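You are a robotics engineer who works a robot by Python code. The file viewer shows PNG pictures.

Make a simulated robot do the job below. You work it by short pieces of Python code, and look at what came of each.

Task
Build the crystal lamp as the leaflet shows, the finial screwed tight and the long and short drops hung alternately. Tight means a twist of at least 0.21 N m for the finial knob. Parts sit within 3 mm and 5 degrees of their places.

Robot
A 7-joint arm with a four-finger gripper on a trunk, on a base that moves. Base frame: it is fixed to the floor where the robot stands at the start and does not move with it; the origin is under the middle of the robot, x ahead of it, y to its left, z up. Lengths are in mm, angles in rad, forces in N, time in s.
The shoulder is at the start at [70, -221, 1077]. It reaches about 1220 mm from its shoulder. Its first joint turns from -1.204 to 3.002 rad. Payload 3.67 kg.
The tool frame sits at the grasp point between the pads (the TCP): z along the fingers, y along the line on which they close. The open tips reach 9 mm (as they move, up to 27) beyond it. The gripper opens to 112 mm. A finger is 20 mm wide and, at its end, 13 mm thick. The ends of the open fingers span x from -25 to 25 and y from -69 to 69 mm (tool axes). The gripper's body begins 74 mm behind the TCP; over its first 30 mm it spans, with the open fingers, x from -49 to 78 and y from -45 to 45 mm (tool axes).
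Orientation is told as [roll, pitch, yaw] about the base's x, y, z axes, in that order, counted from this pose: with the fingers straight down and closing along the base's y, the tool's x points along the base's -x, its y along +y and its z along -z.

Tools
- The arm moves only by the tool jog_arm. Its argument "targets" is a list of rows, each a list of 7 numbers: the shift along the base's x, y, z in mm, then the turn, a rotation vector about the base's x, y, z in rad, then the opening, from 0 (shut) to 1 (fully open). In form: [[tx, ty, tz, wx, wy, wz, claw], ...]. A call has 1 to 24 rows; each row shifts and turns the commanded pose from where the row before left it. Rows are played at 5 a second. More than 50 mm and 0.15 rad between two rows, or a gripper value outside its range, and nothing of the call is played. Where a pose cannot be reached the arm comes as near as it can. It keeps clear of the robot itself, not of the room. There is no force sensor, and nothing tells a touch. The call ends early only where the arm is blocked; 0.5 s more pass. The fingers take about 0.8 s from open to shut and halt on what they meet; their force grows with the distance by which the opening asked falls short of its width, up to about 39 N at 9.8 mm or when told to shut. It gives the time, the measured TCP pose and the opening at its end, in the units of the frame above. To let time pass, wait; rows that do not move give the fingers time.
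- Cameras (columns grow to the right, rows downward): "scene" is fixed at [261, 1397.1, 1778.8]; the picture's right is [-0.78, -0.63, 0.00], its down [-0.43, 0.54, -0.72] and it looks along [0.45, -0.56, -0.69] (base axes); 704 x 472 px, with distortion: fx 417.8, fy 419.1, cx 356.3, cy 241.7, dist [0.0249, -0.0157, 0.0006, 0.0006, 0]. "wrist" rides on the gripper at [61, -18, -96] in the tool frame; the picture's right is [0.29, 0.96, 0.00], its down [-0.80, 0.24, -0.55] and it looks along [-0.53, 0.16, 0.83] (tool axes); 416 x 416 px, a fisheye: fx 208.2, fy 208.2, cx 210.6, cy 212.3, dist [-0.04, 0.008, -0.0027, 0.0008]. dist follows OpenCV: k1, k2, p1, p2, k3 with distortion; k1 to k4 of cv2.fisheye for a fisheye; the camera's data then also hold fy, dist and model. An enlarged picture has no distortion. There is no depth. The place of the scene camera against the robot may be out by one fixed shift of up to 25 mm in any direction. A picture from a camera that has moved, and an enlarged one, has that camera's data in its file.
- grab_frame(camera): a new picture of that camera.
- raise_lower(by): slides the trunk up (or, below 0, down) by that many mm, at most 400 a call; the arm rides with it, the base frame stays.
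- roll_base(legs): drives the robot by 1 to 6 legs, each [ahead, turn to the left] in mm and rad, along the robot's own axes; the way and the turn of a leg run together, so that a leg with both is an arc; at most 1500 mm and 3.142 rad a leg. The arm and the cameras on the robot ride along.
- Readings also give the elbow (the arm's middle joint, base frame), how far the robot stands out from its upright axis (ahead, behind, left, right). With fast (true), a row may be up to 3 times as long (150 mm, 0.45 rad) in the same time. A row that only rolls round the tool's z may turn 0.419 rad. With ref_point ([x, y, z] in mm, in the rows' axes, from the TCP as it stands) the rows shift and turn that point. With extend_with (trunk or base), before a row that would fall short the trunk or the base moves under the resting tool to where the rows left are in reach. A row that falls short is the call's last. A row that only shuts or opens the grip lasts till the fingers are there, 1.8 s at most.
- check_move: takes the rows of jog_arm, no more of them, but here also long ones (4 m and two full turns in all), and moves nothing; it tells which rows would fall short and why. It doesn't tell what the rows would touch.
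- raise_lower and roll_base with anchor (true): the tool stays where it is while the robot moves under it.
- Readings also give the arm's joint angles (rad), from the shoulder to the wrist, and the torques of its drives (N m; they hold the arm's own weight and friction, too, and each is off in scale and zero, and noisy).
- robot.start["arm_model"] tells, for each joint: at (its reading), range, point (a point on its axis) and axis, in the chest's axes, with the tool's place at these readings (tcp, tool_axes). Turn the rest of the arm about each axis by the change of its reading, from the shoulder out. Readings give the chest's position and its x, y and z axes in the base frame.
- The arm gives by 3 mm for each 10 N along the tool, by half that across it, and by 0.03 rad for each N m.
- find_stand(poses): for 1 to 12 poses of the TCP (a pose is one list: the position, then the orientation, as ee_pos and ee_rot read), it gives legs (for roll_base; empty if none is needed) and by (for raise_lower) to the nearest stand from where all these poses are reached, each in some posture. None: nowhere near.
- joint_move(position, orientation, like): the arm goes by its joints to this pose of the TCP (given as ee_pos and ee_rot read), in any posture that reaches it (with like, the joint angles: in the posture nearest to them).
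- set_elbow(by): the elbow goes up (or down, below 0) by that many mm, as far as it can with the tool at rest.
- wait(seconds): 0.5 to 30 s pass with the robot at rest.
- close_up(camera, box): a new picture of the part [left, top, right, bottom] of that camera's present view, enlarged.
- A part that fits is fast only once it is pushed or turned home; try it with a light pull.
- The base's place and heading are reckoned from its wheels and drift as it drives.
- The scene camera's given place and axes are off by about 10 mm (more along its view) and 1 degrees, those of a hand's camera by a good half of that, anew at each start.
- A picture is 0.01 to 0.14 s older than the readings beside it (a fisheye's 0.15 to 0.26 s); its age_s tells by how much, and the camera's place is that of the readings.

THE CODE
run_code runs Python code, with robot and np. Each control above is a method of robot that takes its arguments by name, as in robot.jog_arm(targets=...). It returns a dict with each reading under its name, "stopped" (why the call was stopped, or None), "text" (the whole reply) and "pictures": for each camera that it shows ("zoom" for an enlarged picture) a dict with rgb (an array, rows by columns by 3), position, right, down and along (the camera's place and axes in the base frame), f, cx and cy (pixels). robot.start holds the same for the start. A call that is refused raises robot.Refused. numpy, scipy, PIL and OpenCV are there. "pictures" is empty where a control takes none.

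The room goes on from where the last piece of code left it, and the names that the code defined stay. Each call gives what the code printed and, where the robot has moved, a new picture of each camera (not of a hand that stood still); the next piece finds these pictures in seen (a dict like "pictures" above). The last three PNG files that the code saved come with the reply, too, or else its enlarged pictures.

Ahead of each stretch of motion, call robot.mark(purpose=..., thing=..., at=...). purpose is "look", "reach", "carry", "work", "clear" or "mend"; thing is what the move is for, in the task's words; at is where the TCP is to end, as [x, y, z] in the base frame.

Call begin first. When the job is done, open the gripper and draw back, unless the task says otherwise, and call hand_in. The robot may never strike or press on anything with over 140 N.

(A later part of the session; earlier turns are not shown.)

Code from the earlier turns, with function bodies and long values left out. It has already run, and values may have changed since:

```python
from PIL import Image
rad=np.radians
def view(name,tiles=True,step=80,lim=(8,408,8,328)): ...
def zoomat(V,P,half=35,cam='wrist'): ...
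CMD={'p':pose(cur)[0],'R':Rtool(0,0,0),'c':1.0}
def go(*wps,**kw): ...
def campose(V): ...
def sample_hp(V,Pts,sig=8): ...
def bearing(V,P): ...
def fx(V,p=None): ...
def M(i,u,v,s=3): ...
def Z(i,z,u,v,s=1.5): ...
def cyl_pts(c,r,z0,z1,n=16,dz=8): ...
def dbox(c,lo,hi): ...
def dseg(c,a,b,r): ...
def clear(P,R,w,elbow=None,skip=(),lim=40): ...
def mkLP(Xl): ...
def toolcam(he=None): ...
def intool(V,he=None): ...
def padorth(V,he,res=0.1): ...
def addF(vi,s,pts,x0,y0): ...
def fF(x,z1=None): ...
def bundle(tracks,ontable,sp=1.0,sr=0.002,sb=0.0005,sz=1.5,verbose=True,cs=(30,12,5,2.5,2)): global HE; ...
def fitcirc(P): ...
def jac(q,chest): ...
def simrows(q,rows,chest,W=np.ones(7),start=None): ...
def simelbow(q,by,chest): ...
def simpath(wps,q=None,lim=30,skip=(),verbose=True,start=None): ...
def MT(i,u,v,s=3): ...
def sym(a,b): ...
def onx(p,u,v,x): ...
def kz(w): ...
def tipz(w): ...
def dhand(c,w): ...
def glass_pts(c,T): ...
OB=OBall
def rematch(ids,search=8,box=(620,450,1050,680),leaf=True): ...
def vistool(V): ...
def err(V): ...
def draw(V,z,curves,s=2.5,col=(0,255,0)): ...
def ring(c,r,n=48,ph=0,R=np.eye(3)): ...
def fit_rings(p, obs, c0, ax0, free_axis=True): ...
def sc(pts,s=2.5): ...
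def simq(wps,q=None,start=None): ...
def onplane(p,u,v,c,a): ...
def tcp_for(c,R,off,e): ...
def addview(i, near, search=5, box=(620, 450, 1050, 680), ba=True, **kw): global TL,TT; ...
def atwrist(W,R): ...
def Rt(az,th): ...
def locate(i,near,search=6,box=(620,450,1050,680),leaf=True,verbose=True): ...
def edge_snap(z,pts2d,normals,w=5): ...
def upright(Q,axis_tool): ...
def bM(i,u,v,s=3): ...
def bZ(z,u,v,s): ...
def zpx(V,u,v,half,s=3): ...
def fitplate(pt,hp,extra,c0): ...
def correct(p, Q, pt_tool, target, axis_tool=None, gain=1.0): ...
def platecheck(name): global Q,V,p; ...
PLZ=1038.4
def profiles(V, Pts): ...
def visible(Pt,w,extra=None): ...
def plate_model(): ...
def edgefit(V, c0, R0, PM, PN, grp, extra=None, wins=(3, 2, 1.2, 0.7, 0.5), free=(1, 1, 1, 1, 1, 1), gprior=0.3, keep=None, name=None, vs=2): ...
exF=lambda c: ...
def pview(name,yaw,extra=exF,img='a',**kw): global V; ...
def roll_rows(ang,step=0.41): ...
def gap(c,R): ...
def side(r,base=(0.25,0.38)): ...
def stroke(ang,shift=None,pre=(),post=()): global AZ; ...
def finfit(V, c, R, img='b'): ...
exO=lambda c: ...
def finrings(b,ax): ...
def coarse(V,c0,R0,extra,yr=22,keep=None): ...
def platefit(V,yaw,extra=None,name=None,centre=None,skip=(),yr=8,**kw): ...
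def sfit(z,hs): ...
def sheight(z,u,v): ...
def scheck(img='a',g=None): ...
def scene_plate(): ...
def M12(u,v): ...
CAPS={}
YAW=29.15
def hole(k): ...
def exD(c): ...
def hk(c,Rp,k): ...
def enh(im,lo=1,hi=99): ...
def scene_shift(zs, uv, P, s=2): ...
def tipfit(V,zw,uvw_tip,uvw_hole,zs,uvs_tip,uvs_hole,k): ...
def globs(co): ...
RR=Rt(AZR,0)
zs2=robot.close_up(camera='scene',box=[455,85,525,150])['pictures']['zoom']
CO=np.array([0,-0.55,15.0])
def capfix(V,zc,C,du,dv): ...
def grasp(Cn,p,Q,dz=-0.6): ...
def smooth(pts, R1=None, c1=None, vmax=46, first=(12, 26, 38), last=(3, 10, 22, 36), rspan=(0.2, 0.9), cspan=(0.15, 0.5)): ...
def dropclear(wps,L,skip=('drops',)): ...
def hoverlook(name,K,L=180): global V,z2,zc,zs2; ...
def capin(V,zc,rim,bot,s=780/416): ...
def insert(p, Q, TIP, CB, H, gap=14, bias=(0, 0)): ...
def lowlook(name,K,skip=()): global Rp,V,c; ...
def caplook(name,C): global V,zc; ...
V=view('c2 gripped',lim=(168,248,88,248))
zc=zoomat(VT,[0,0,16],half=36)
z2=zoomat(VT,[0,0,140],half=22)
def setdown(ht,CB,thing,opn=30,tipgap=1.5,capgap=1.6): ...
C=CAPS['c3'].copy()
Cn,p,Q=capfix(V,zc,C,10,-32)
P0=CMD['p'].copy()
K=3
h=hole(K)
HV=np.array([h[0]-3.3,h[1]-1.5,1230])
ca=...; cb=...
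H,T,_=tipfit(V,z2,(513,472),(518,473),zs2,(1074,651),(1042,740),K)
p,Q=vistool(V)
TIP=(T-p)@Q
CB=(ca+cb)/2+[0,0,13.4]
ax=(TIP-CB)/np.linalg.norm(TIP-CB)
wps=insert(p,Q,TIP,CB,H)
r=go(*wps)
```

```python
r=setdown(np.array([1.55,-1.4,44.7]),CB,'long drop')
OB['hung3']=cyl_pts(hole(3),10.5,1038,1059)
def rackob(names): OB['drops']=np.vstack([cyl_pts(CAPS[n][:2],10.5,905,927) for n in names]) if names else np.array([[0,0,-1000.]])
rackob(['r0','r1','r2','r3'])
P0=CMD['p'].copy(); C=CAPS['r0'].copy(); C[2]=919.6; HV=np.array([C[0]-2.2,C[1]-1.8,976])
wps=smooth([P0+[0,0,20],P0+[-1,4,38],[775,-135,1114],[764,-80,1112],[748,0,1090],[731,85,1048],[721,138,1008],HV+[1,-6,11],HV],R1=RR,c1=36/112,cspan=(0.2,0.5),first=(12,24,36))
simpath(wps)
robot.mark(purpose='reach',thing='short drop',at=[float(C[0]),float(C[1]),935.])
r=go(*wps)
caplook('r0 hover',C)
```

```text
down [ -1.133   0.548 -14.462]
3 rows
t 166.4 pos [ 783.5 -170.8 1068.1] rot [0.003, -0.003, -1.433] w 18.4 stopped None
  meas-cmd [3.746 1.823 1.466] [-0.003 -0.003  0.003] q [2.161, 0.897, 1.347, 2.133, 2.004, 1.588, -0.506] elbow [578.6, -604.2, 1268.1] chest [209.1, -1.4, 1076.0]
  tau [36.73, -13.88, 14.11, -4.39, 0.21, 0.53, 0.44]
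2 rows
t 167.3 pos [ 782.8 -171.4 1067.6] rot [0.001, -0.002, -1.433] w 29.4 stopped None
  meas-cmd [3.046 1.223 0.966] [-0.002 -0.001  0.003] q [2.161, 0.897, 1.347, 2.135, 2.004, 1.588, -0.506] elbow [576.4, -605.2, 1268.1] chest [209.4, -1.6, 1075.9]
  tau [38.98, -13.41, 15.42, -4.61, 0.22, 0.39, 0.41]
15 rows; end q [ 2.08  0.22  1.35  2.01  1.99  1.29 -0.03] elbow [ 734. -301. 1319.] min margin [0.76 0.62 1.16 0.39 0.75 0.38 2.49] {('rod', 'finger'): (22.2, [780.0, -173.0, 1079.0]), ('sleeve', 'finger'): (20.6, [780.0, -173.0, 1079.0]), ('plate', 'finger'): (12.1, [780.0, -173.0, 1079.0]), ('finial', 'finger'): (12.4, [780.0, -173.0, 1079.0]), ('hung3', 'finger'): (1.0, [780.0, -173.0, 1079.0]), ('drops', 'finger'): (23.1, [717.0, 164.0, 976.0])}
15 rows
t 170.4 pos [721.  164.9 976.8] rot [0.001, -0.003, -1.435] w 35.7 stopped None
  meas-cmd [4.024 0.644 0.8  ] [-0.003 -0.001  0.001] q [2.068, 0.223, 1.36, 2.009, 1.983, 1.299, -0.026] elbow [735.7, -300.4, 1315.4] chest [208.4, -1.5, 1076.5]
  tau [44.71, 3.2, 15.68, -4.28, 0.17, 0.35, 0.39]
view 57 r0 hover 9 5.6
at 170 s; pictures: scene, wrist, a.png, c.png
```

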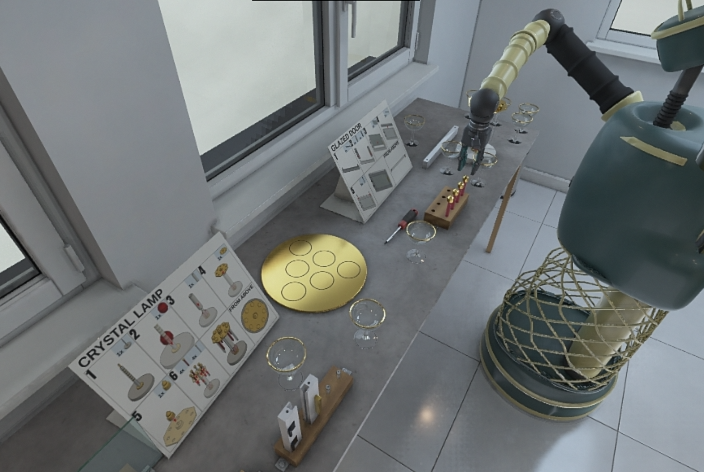

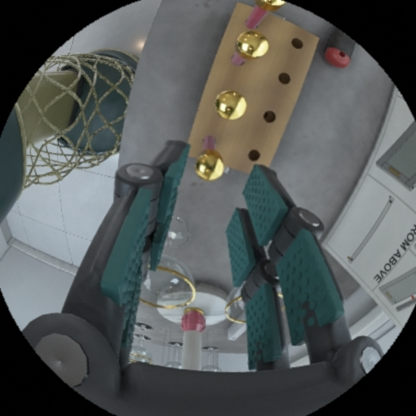

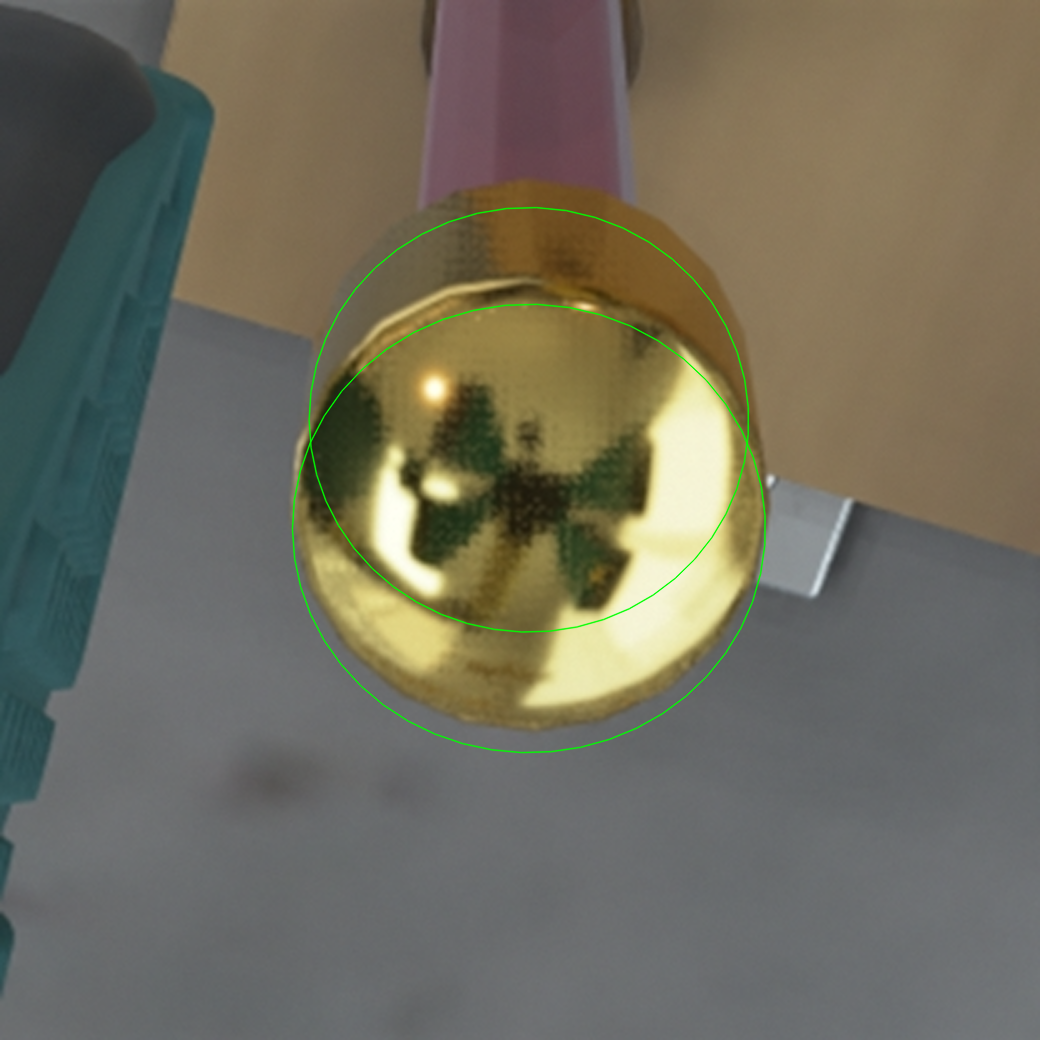

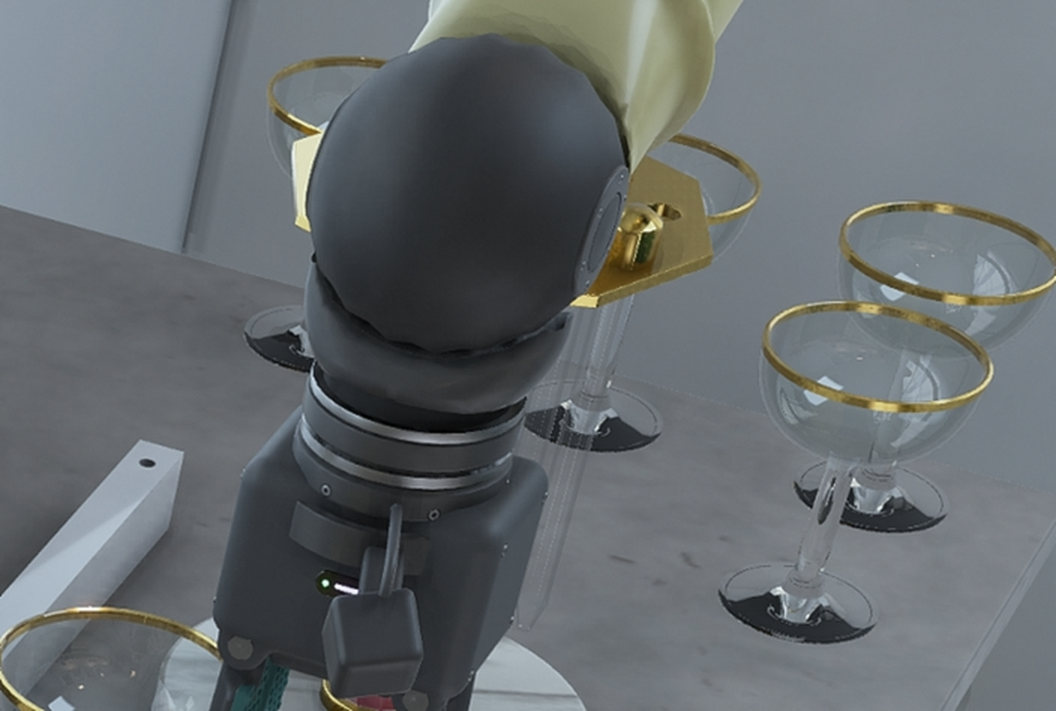

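```python
Cn,p,Q=capfix(V,zc,C,2.5,-25)
simpath([(CMD['p']+[0,0,-43],None)],skip=('drops',),lim=60)
r=grasp(Cn+[0,-0.2,0],p,Q,dz=0.3)
rackob(['r1','r2','r3'])
P0=CMD['p'].copy(); K=0; h=hole(K); HV=np.array([h[0]-3.0,h[1]-1.8,1180]); RK=Rt(rad(YAW+90),0)
wps=smooth([P0+[0,0,30],P0+[0,0,62],P0+[14,-22,128],[778,75,1135],[832,-10,1186],[876,-90,1204],HV+[0,22,12],HV],R1=RK)
simpath(wps); dropclear(wps,131,skip=())
```

```text
cap [718.804 167.138 919.6  ] in tool [ 2.458 -1.376 58.07 ]
vis-cmd [3.393 0.856 1.682] [-3.846 -2.215  0.775]
1 rows; end q [2.03 0.21 1.31 2.03 1.92 1.25 0.  ] elbow [ 745. -296. 1297.] min margin [0.94 0.61 1.25 0.49 0.94 0.76 3.  ] {}
shift [ -1.054   1.958 -42.781]
7 rows
t 172.4 pos [718.  168.3 934.8] rot [-0.001, -0.003, -1.433] w 19.8 stopped None
  meas-cmd [2.077 2.086 1.581] [-0.003  0.001  0.003] q [2.032, 0.201, 1.314, 2.025, 1.925, 1.248, 0.002] elbow [750.3, -288.2, 1300.0] chest [208.4, -1.5, 1076.5]
  tau [45.67, 3.29, 15.5, -3.24, 0.14, 0.34, 0.48]
17 rows; end q [ 2.12  0.74  1.49  1.76  2.03  1.78 -1.03] elbow [ 628. -546. 1289.] min margin [0.8  0.61 1.06 0.49 0.73 0.23 1.97] {('drops', 'finger'): (12.0, [716.0, 166.0, 945.0])}
drop clearance {'drops': (29.9, [718.0, 167.0, 945.0]), 'hung1': (18.7, [888.0, -132.0, 1193.0]), 'plate': (11.1, [888.0, -158.0, 1180.0]), 'hung7': (27.4, [888.0, -158.0, 1180.0]), 'finial': (36.8, [888.0, -158.0, 1180.0]), 'sleeve': (38.6, [888.0, -158.0, 1180.0])}
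at 172 s; pictures: scene, wrist
```

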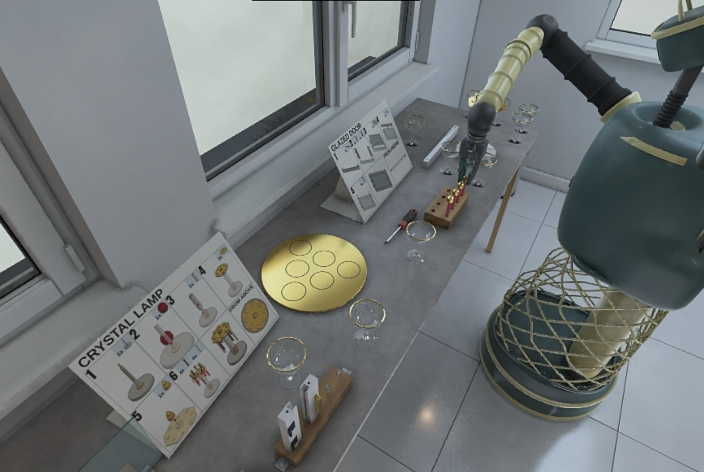

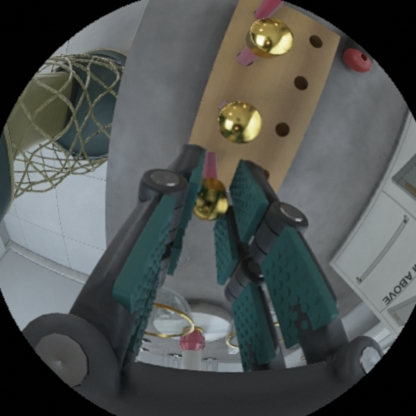

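```python
def griplook():
    global V,zc
    V=view('gripped',tiles=False); VT=dict(V,w=fx(intool(V)),tiles=V['tiles'])
    zc=zoomat(VT,[0,0,16],half=36)
    Image.fromarray(draw(intool(V),zc,[ring(CO,10.25),ring(CO+[0,0,13.4],10.25)])).resize((780,780)).save('b.png')
griplook()
```

```text
view 58 gripped 0 0.4
at 172 s; pictures: b.png
```

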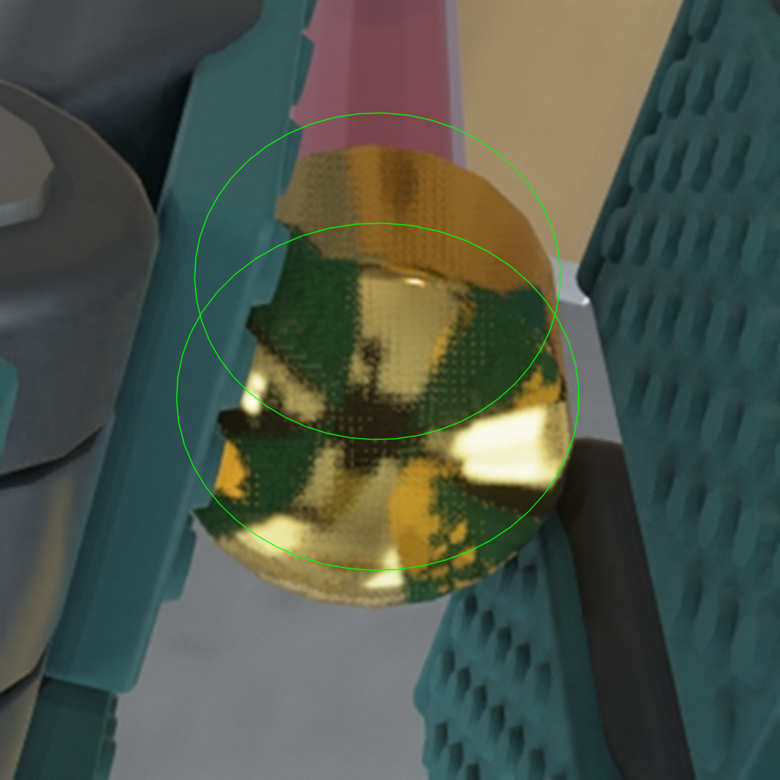

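```python
HV=HV+RK@np.array([1.2,0,0])
wps=smooth([P0+[0,0,30],P0+[0,0,62],P0+[14,-22,128],[778,75,1135],[832,-10,1188],[878,-90,1207],HV+[1,22,14],HV],R1=RK)
dropclear(wps,131,skip=())
robot.mark(purpose='carry',thing='short drop',at=[float(h[0]),float(h[1]),1068.])
r=go(*wps)
hoverlook('r0 over hole',K,L=129)
```

```text
drop clearance {'drops': (29.9, [718.0, 167.0, 945.0]), 'hung1': (19.8, [888.0, -135.0, 1193.0]), 'plate': (11.1, [888.0, -157.0, 1180.0]), 'hung7': (28.5, [888.0, -157.0, 1180.0]), 'finial': (36.9, [888.0, -157.0, 1180.0]), 'sleeve': (38.6, [888.0, -157.0, 1180.0])}
17 rows
t 175.9 pos [ 888.2 -156.2 1181.1] rot [0.003, -0.001, -1.067] w 19.8 stopped None
  meas-cmd [2.43 1.6  1.1 ] [ 0.001 -0.003 -0.005] q [2.164, 0.737, 1.433, 1.766, 2.049, 1.744, -1.035] elbow [621.5, -545.4, 1299.1] chest [209.4, -1.5, 1076.7]
  tau [45.28, -11.63, 16.01, -4.95, 0.13, 0.46, 0.48]
view 59 r0 over hole 9 5.6
locate 59 n 253 inl 169 d [ 0.46  1.66 -0.19] [ 0.4 -0.1  0.6] sd [0.16 0.13 0.06] [0.2 0.3 0.1]
vis-cmd [2.748 3.825 1.19 ] [ 0.739 -3.718 -3.925]
at 176 s; pictures: scene, wrist, a.png, b.png, c.png
```

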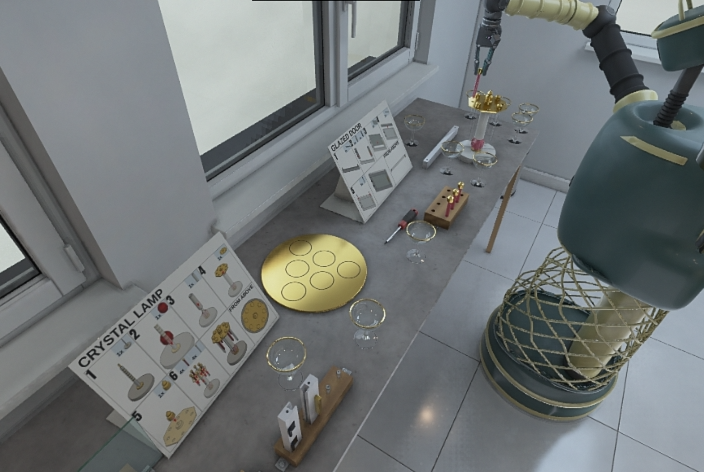

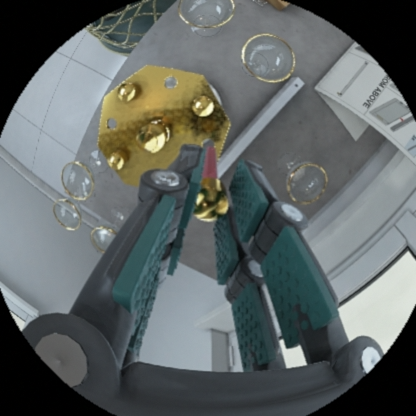

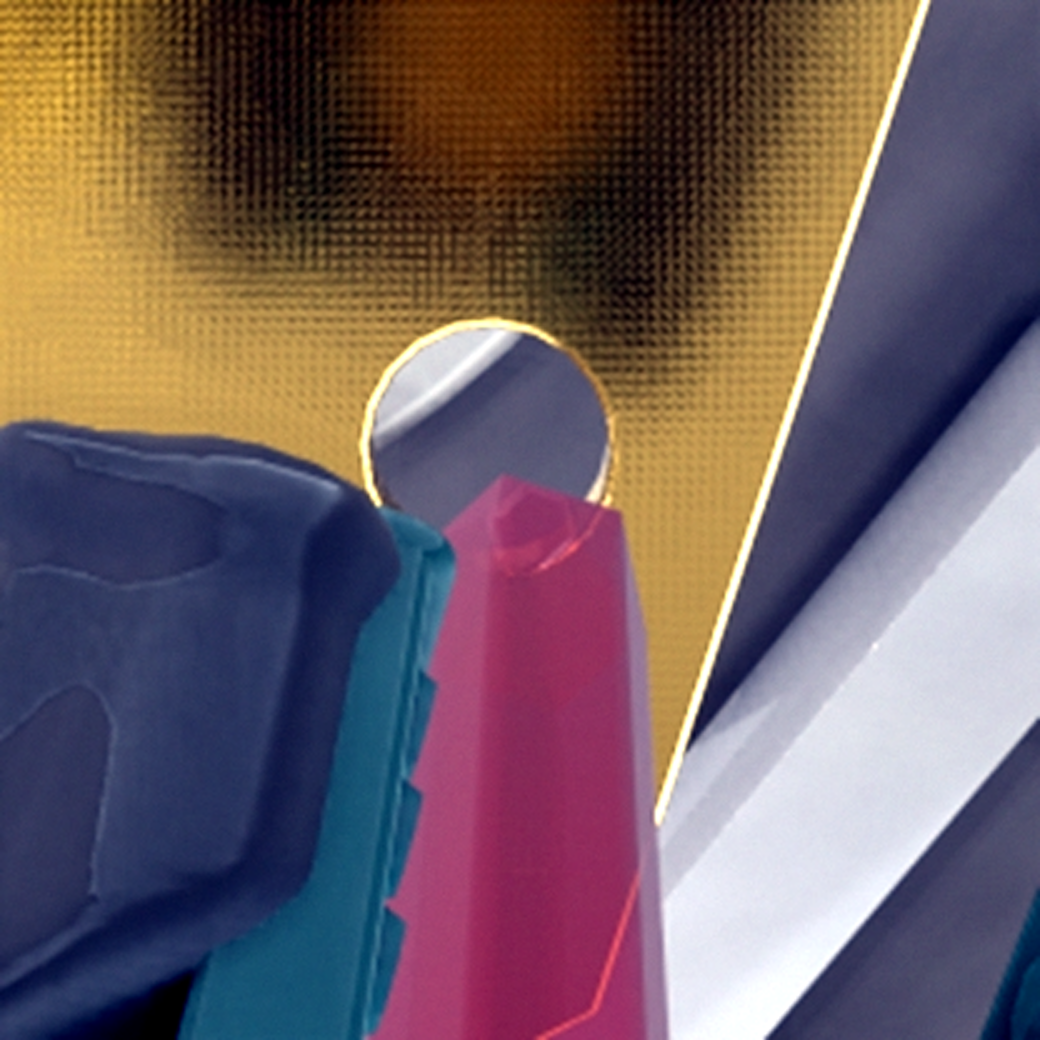

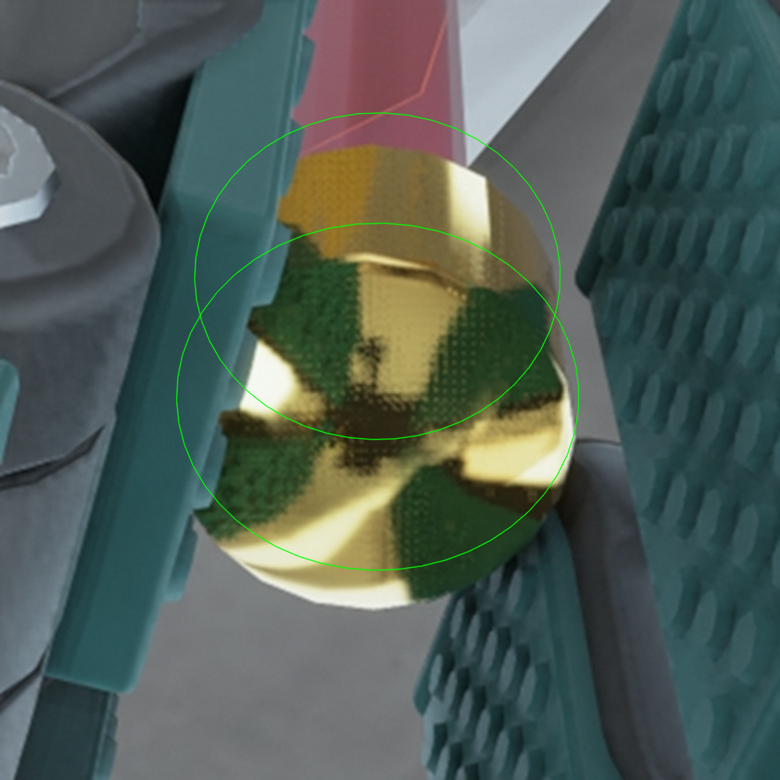

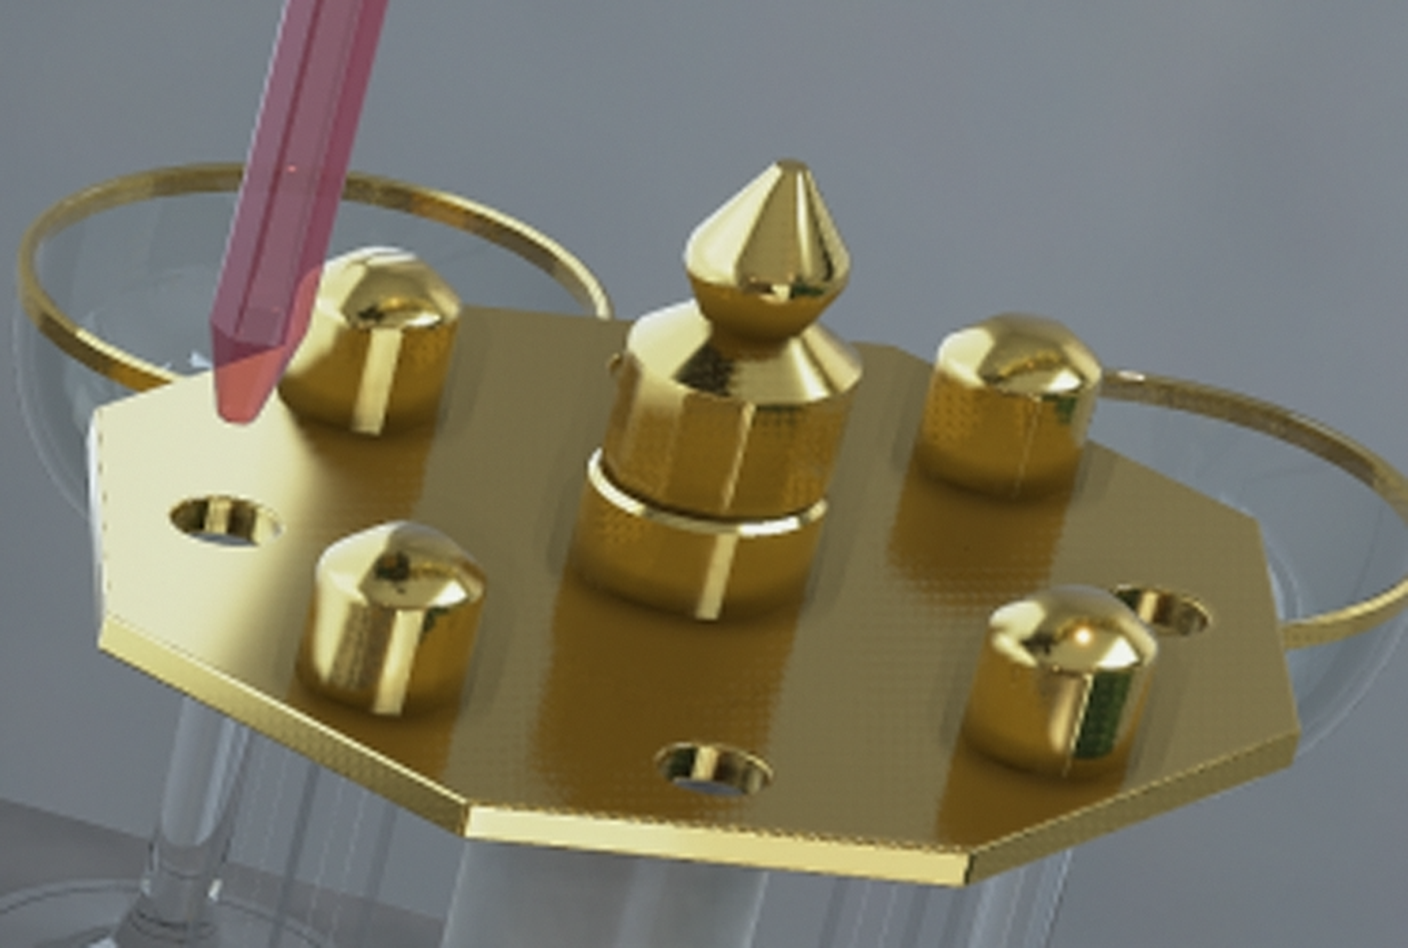

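```python
ca,cb=capin(V,zc,[(355,257),(420,265),(465,288),(575,440),(562,505),(520,558),(460,592),(400,607),(330,604),(260,580),(205,527)],[(305,157),(370,145),(435,154),(486,178),(525,222)])
H,T,_=tipfit(V,z2,(530,527),(490,448),zs2,(236,413),(226,521),K)
p,Q=vistool(V); TIP=(T-p)@Q; CB=ca+[0,0,13.4]; ax=(TIP-CB)/np.linalg.norm(TIP-CB); print('len',np.linalg.norm(TIP-CB),'axis world',Q@ax)
assert np.hypot(*(T-H)[:2])<5 and 10<T[2]-PLZ<19 and np.hypot(*(Q@ax)[:2])<0.04
wps=insert(p,Q,TIP,CB,H,gap=17)
simpath(wps,skip=('drops',))
r=go(*wps); print(side(r))
lowlook('r0 low',K,skip=(0,1,3,5,7))
```

```text
rim [-0.972 -0.479 12.782] sd 0.15 if x=0 [ 0.    -0.769 11.134]
hole seen [ 889.323 -156.732 1038.4  ] model [ 889.354 -157.048]
tip (array([ 890.707, -155.489, 1052.866]), [0.34, 0.34])
tip-hole [ 1.385  1.243 14.466] tip in tool [ -2.236   0.722 128.329]
len 102.1623133371411 axis world [ 0.02  -0.004 -1.   ]
first shift [-1.534 -1.21  -7.002]
9 rows; end q [ 2.07  0.78  1.38  1.88  1.95  1.63 -1.  ] elbow [ 629. -562. 1261.] min margin [0.81 1.15 1.14 0.64 0.82 0.27 1.97] {('finial', 'finger'): (18.4, [886.0, -159.0, 1087.0]), ('hung1', 'finger'): (6.1, [886.0, -159.0, 1080.0]), ('hung7', 'finger'): (5.1, [886.0, -159.0, 1080.0]), ('rod', 'finger'): (29.9, [886.0, -159.0, 1087.0]), ('plate', 'finger'): (16.6, [886.0, -159.0, 1080.0]), ('sleeve', 'finger'): (26.0, [886.0, -159.0, 1080.0])}
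9 rows
t 177.9 pos [ 889.5 -157.2 1080.9] rot [0.003, 0.0, -1.057] w 19.4 stopped None
  meas-cmd [3.413 2.219 0.511] [ 0.001 -0.003  0.005] q [2.082, 0.778, 1.368, 1.873, 1.96, 1.618, -1.016] elbow [625.3, -559.6, 1263.8] chest [209.6, -1.4, 1076.7]
  tau [45.91, -9.38, 16.7, -4.0, -0.12, 0.58, 0.43]
[ 0.937 -1.453]
view 60 r0 low 12 7.3
locate 60 n 154 inl 114 d [-0.18  1.16  0.3 ] [ 0.1 -0.6  0.6] sd [0.21 0.15 0.13] [0.4 0.5 0.2]
vis-cmd [3.537 2.663 0.764] [ 1.263 -2.955  5.669]
edgefit n 114 inl 82 mad 0.092 off [ 0.083 -0.25 ]
edgefit n 109 inl 86 mad 0.045 off [ 0.066 -0.175]
plate world [ 838.905 -185.135 1038.667] yaw 29.28 normal [ -1.358   3.785 999.992]
hole in tool: platefit [ 0.067 -0.254 42.523] located [ 0.184 -0.387 42.752] CB [-0.972 -0.479 26.182]
at 178 s; pictures: scene, wrist, c.png, b.png
```

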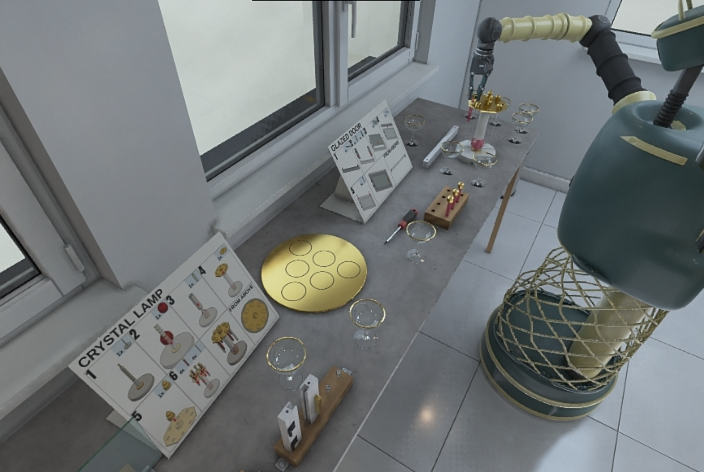

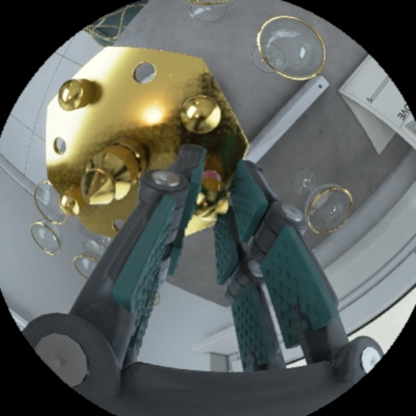

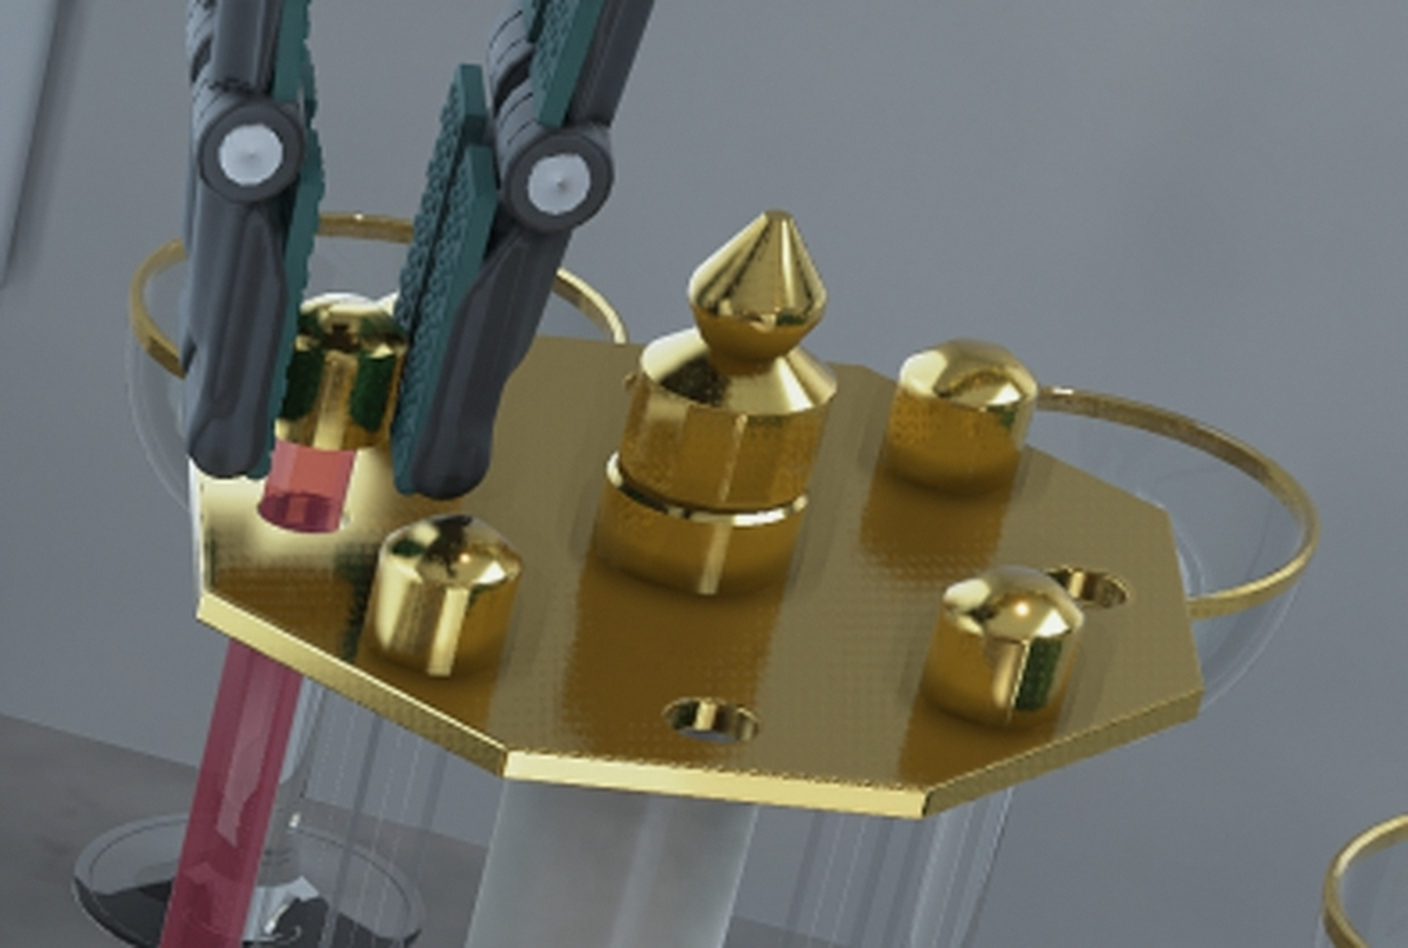

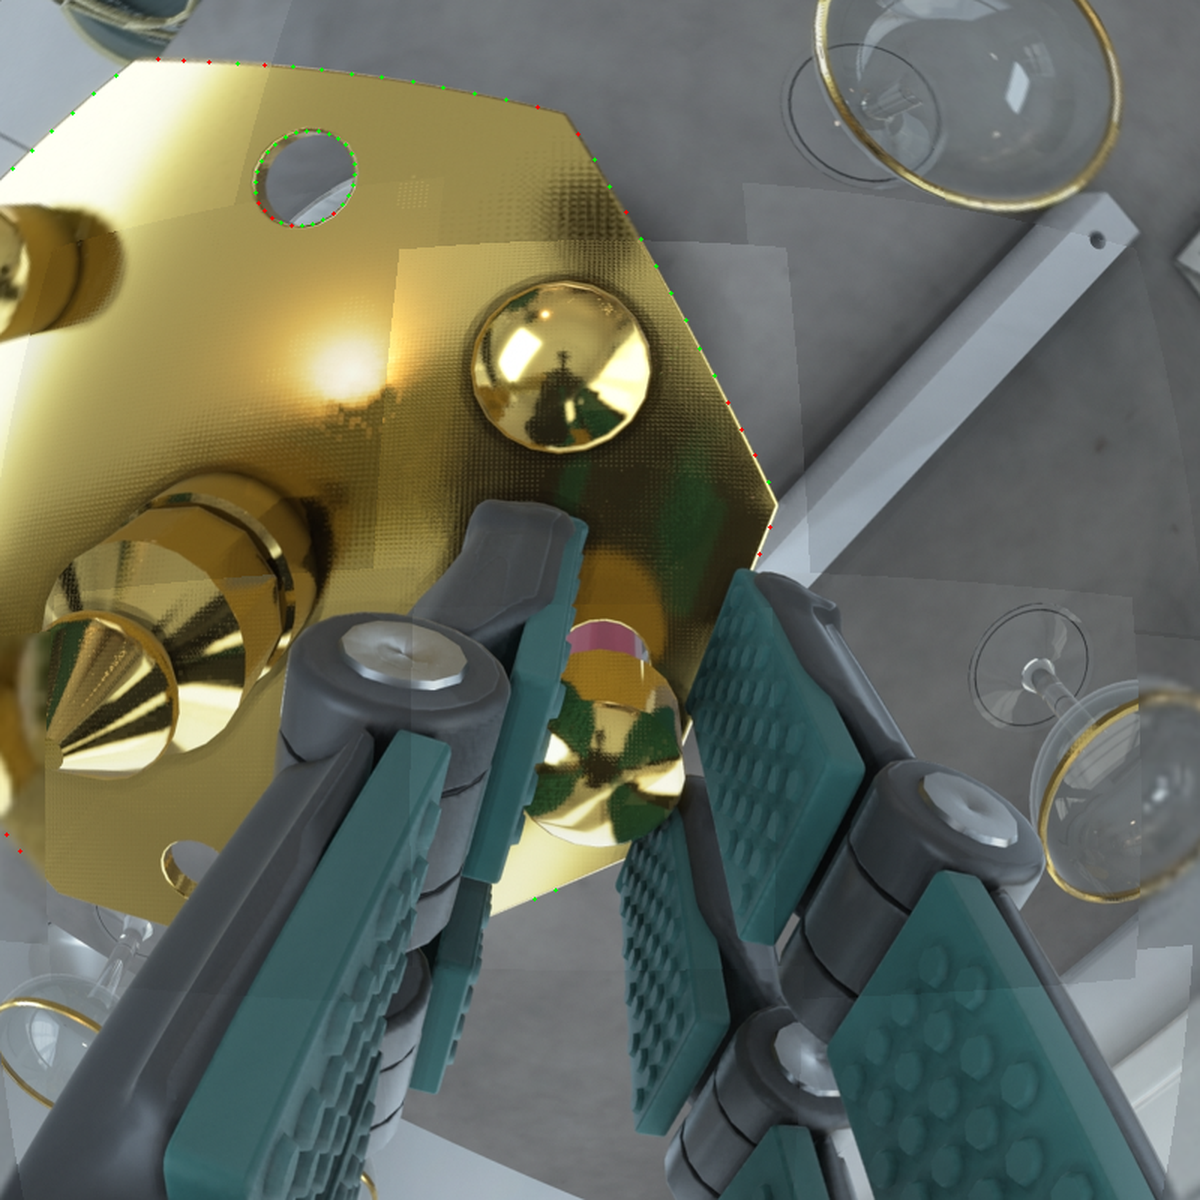

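```python
r=setdown(np.array([-0.1,-0.3,42.6]),CB,'short drop',opn=29)
OB['hung0']=cyl_pts(hole(0),10.5,1038,1059)
P0=CMD['p'].copy(); C=CAPS['r1'].copy(); C[2]=919.6; HV=np.array([C[0]-2.6,C[1]-0.8,976])
wps=smooth([P0+[0,0,20],P0+[0,0,38],[882,-142,1124],[860,-85,1132],[815,10,1110],[755,125,1052],[722,187,1008],HV+[3,-6,11],HV],R1=RR,c1=36/112,cspan=(0.2,0.5),first=(12,24,26))
simpath(wps)
robot.mark(purpose='reach',thing='short drop',at=[float(C[0]),float(C[1]),935.])
r=go(*wps)
caplook('r1 hover',C)
```

```text
down [ -0.219   0.678 -14.4  ]
3 rows
t 178.8 pos [ 890. -157. 1068.] rot [0.003, 0.002, -1.057] w 19.4 stopped None
  meas-cmd [4.132 1.741 2.011] [ 0.003 -0.002  0.005] q [2.07, 0.782, 1.36, 1.885, 1.948, 1.6, -1.012] elbow [629.8, -564.1, 1260.0] chest [209.5, -1.4, 1076.7]
  tau [45.22, -8.67, 15.87, -3.78, -0.23, 0.7, 0.47]
2 rows
t 179.6 pos [ 889.6 -157.6 1067. ] rot [0.005, 0.002, -1.057] w 29.3 stopped None
  meas-cmd [3.732 1.141 1.011] [ 0.004 -0.003  0.005] q [2.07, 0.782, 1.36, 1.885, 1.946, 1.6, -1.011] elbow [629.8, -564.1, 1260.0] chest [209.5, -1.5, 1076.7]
  tau [45.94, -10.9, 16.67, -3.61, 0.22, 0.43, 0.46]
17 rows; end q [ 2.1   0.12  1.34  1.94  2.02  1.26 -0.02] elbow [ 734. -250. 1331.] min margin [0.82 0.52 1.15 0.56 0.78 0.35 1.98] {('rod', 'finger'): (22.6, [886.0, -159.0, 1078.0]), ('sleeve', 'finger'): (19.8, [886.0, -159.0, 1078.0]), ('plate', 'finger'): (10.8, [886.0, -159.0, 1078.0]), ('finial', 'finger'): (11.2, [886.0, -159.0, 1078.0]), ('hung1', 'finger'): (5.4, [886.0, -159.0, 1078.0]), ('hung7', 'finger'): (6.1, [886.0, -159.0, 1078.0]), ('hung0', 'finger'): (0.2, [886.0, -159.0, 1078.0]), ('drops', 'finger'): (23.1, [710.0, 213.0, 976.0])}
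17 rows
t 183.2 pos [710.8 213.8 976.6] rot [0.001, 0.0, -1.435] w 35.6 stopped None
  meas-cmd [0.546 1.296 0.6  ] [ 0.    -0.001  0.001] q [2.094, 0.122, 1.346, 1.946, 2.018, 1.258, -0.012] elbow [732.7, -247.7, 1329.8] chest [209.5, -1.3, 1076.2]
  tau [44.31, 5.8, 15.47, -4.88, 0.15, 0.34, 0.46]
view 61 r1 hover 9 5.6
at 183 s; pictures: scene, wrist, a.png, c.png
```

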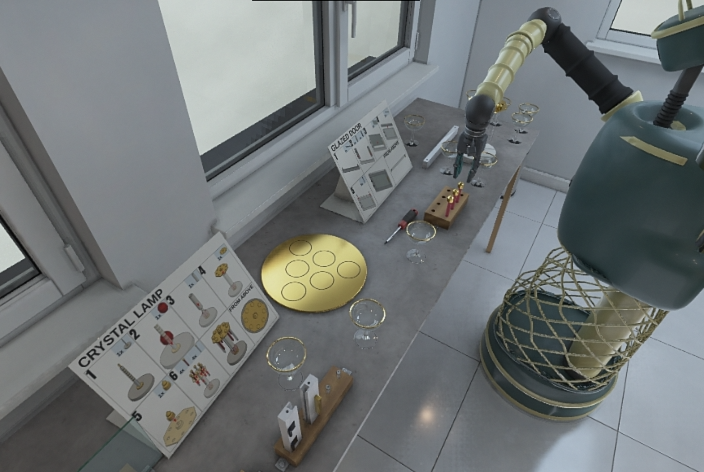

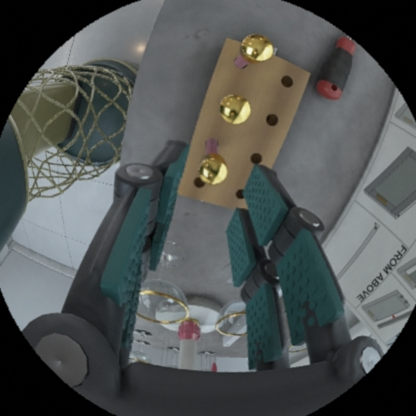

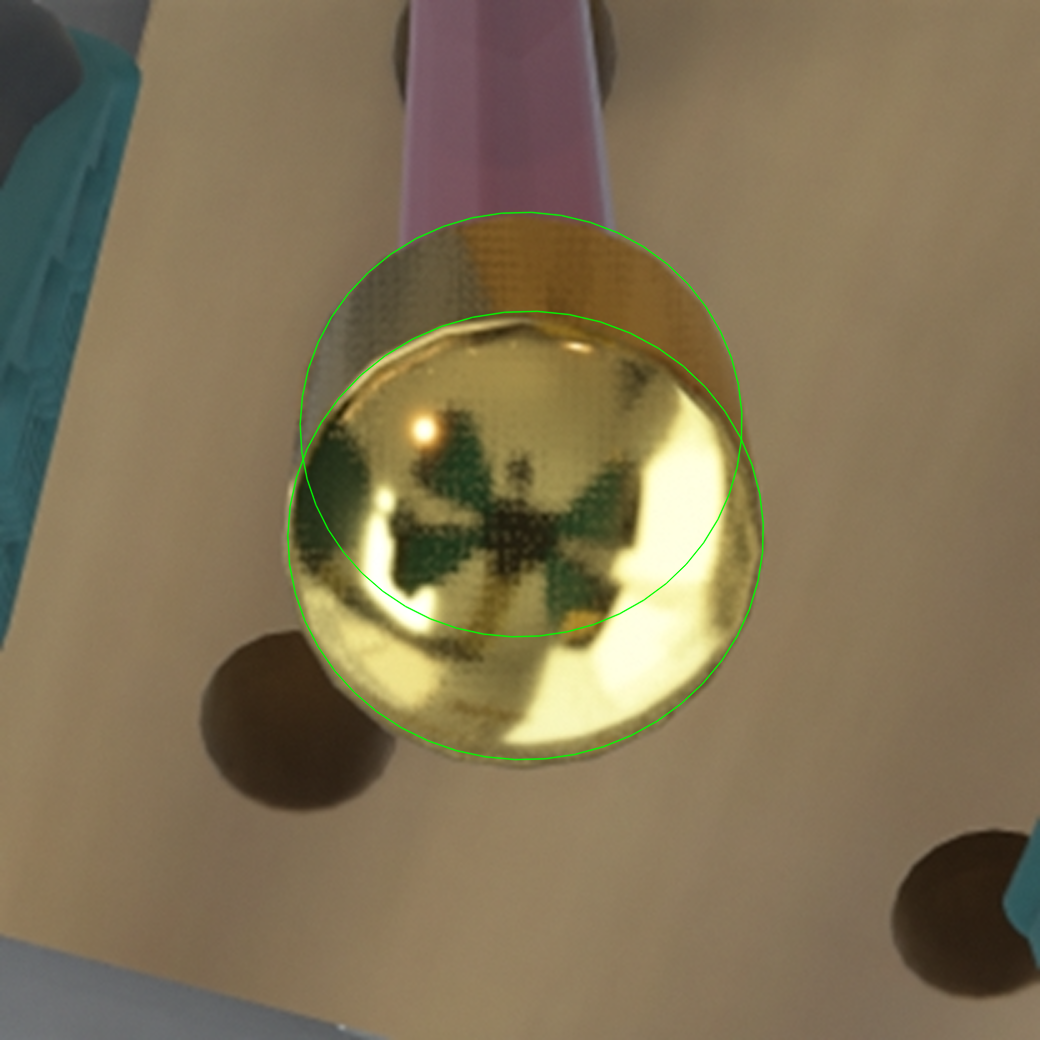

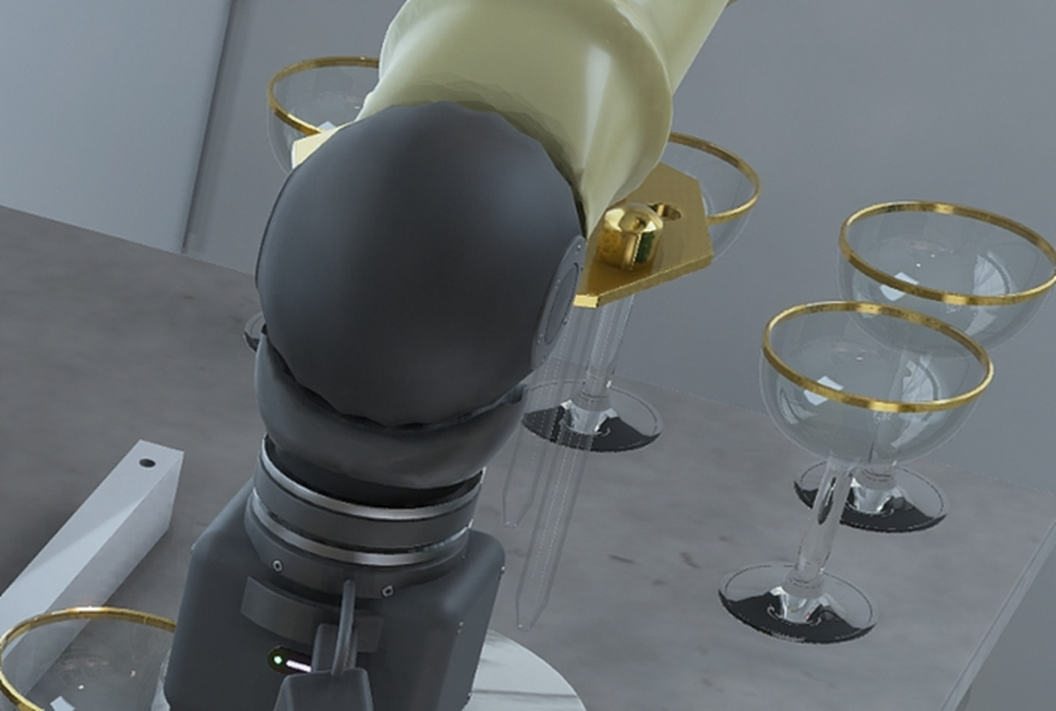

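```python
Cn,p,Q=capfix(V,zc,C,-3,6)
r=grasp(Cn+[-0.4,-0.2,0],p,Q,dz=0.6)
rackob(['r2','r3'])
P0=CMD['p'].copy(); K=6; h=hole(K); HV=np.array([h[0]-2.8,h[1]-2.5,1180]); RK=Rt(rad(YAW),0)
wps=smooth([P0+[0,0,30],P0+[0,0,62],P0+[14,-24,128],[772,110,1140],[825,10,1200],[866,-100,1226],[874,-185,1222],HV+[3,16,19],HV+[0.5,2,5],HV],R1=RK)
simpath(wps); dropclear(wps,131,skip=()); griplook()
```

```text
cap [712.853 213.001 919.6  ] in tool [ 0.481  1.928 56.879]
vis-cmd [ 0.782 -0.252  0.479] [0.145 0.472 2.941]
shift [  1.969   0.622 -41.28 ]
7 rows
t 184.9 pos [715.  213.2 934.7] rot [-0.001, 0.0, -1.435] w 18.1 stopped None
  meas-cmd [ 2.778  0.074 -0.02 ] [-0.     0.001  0.001] q [2.056, 0.105, 1.3, 1.955, 1.967, 1.215, 0.005] elbow [744.7, -241.9, 1309.6] chest [209.5, -1.3, 1076.2]
  tau [44.89, 5.56, 15.26, -4.39, 0.24, 0.47, 0.38]
20 rows; end q [2.41 0.84 1.13 1.82 2.14 1.65 0.37] elbow [ 540. -588. 1342.] min margin [0.55 0.51 1.15 0.56 0.62 0.33 2.61] {('drops', 'finger'): (12.9, [712.0, 213.0, 947.0])}
drop clearance {'drops': (30.6, [714.0, 214.0, 973.0]), 'hung1': (35.9, [872.0, -129.0, 1225.0]), 'hung0': (33.8, [875.0, -165.0, 1223.0]), 'finial': (21.7, [873.0, -201.0, 1212.0]), 'hung7': (20.3, [870.0, -219.0, 1201.0]), 'rod': (36.0, [872.0, -205.0, 1210.0]), 'plate': (11.3, [866.0, -237.0, 1180.0]), 'hung5': (27.0, [866.0, -237.0, 1180.0]), 'sleeve': (39.5, [866.0, -237.0, 1180.0])}
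view 62 gripped 0 1.2
at 185 s; pictures: scene, wrist, b.png
```

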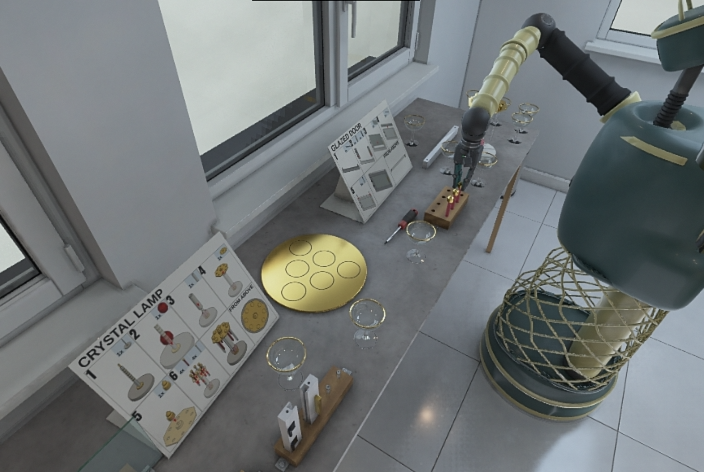

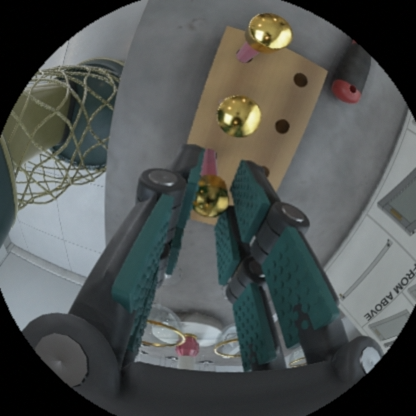

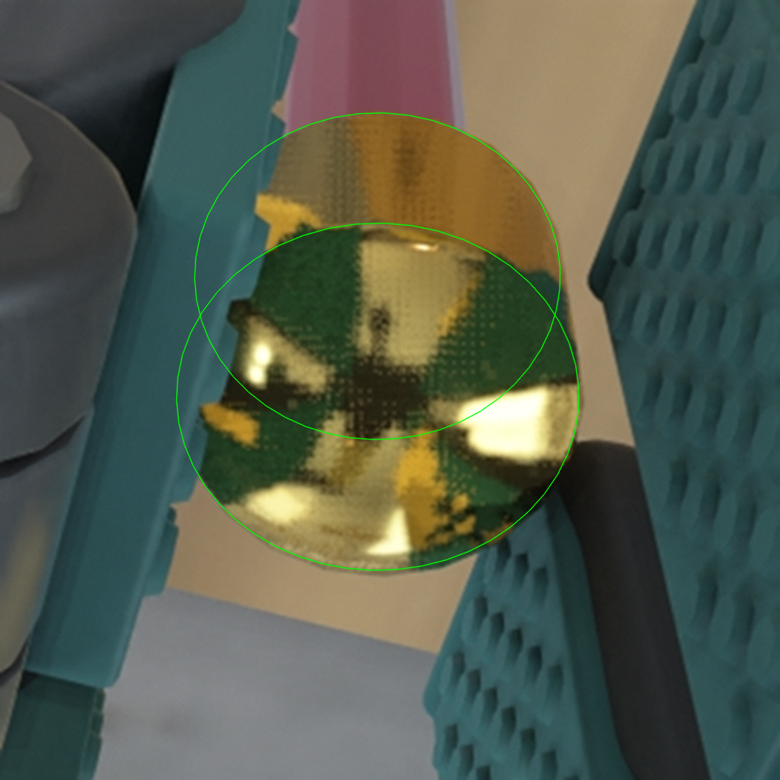

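```python
robot.mark(purpose='carry',thing='short drop',at=[float(h[0]),float(h[1]),1068.])
r=go(*wps)
hoverlook('r1 over hole',K,L=129)
```

```text
20 rows
t 189.6 pos [ 865.1 -236.  1179.2] rot [0.004, 0.001, -2.633] w 18.1 stopped None
  meas-cmd [ 0.948  2.454 -0.8  ] [-0.003 -0.003 -0.   ] q [2.409, 0.838, 1.129, 1.827, 2.133, 1.651, 0.382] elbow [542.3, -585.9, 1343.9] chest [209.6, -1.6, 1076.5]
  tau [39.84, -17.63, 15.14, -6.66, 0.14, 0.3, 0.45]
view 63 r1 over hole 9 6.9
locate 63 n 343 inl 204 d [-0.62 -0.68  0.62] [ 0.6 -3.3 -1. ] sd [0.21 0.2  0.07] [0.4 0.4 0.1]
vis-cmd [ 1.197  1.855 -0.404] [-2.983 -6.266 -1.232]
at 190 s; pictures: scene, wrist, a.png, b.png, c.png
```

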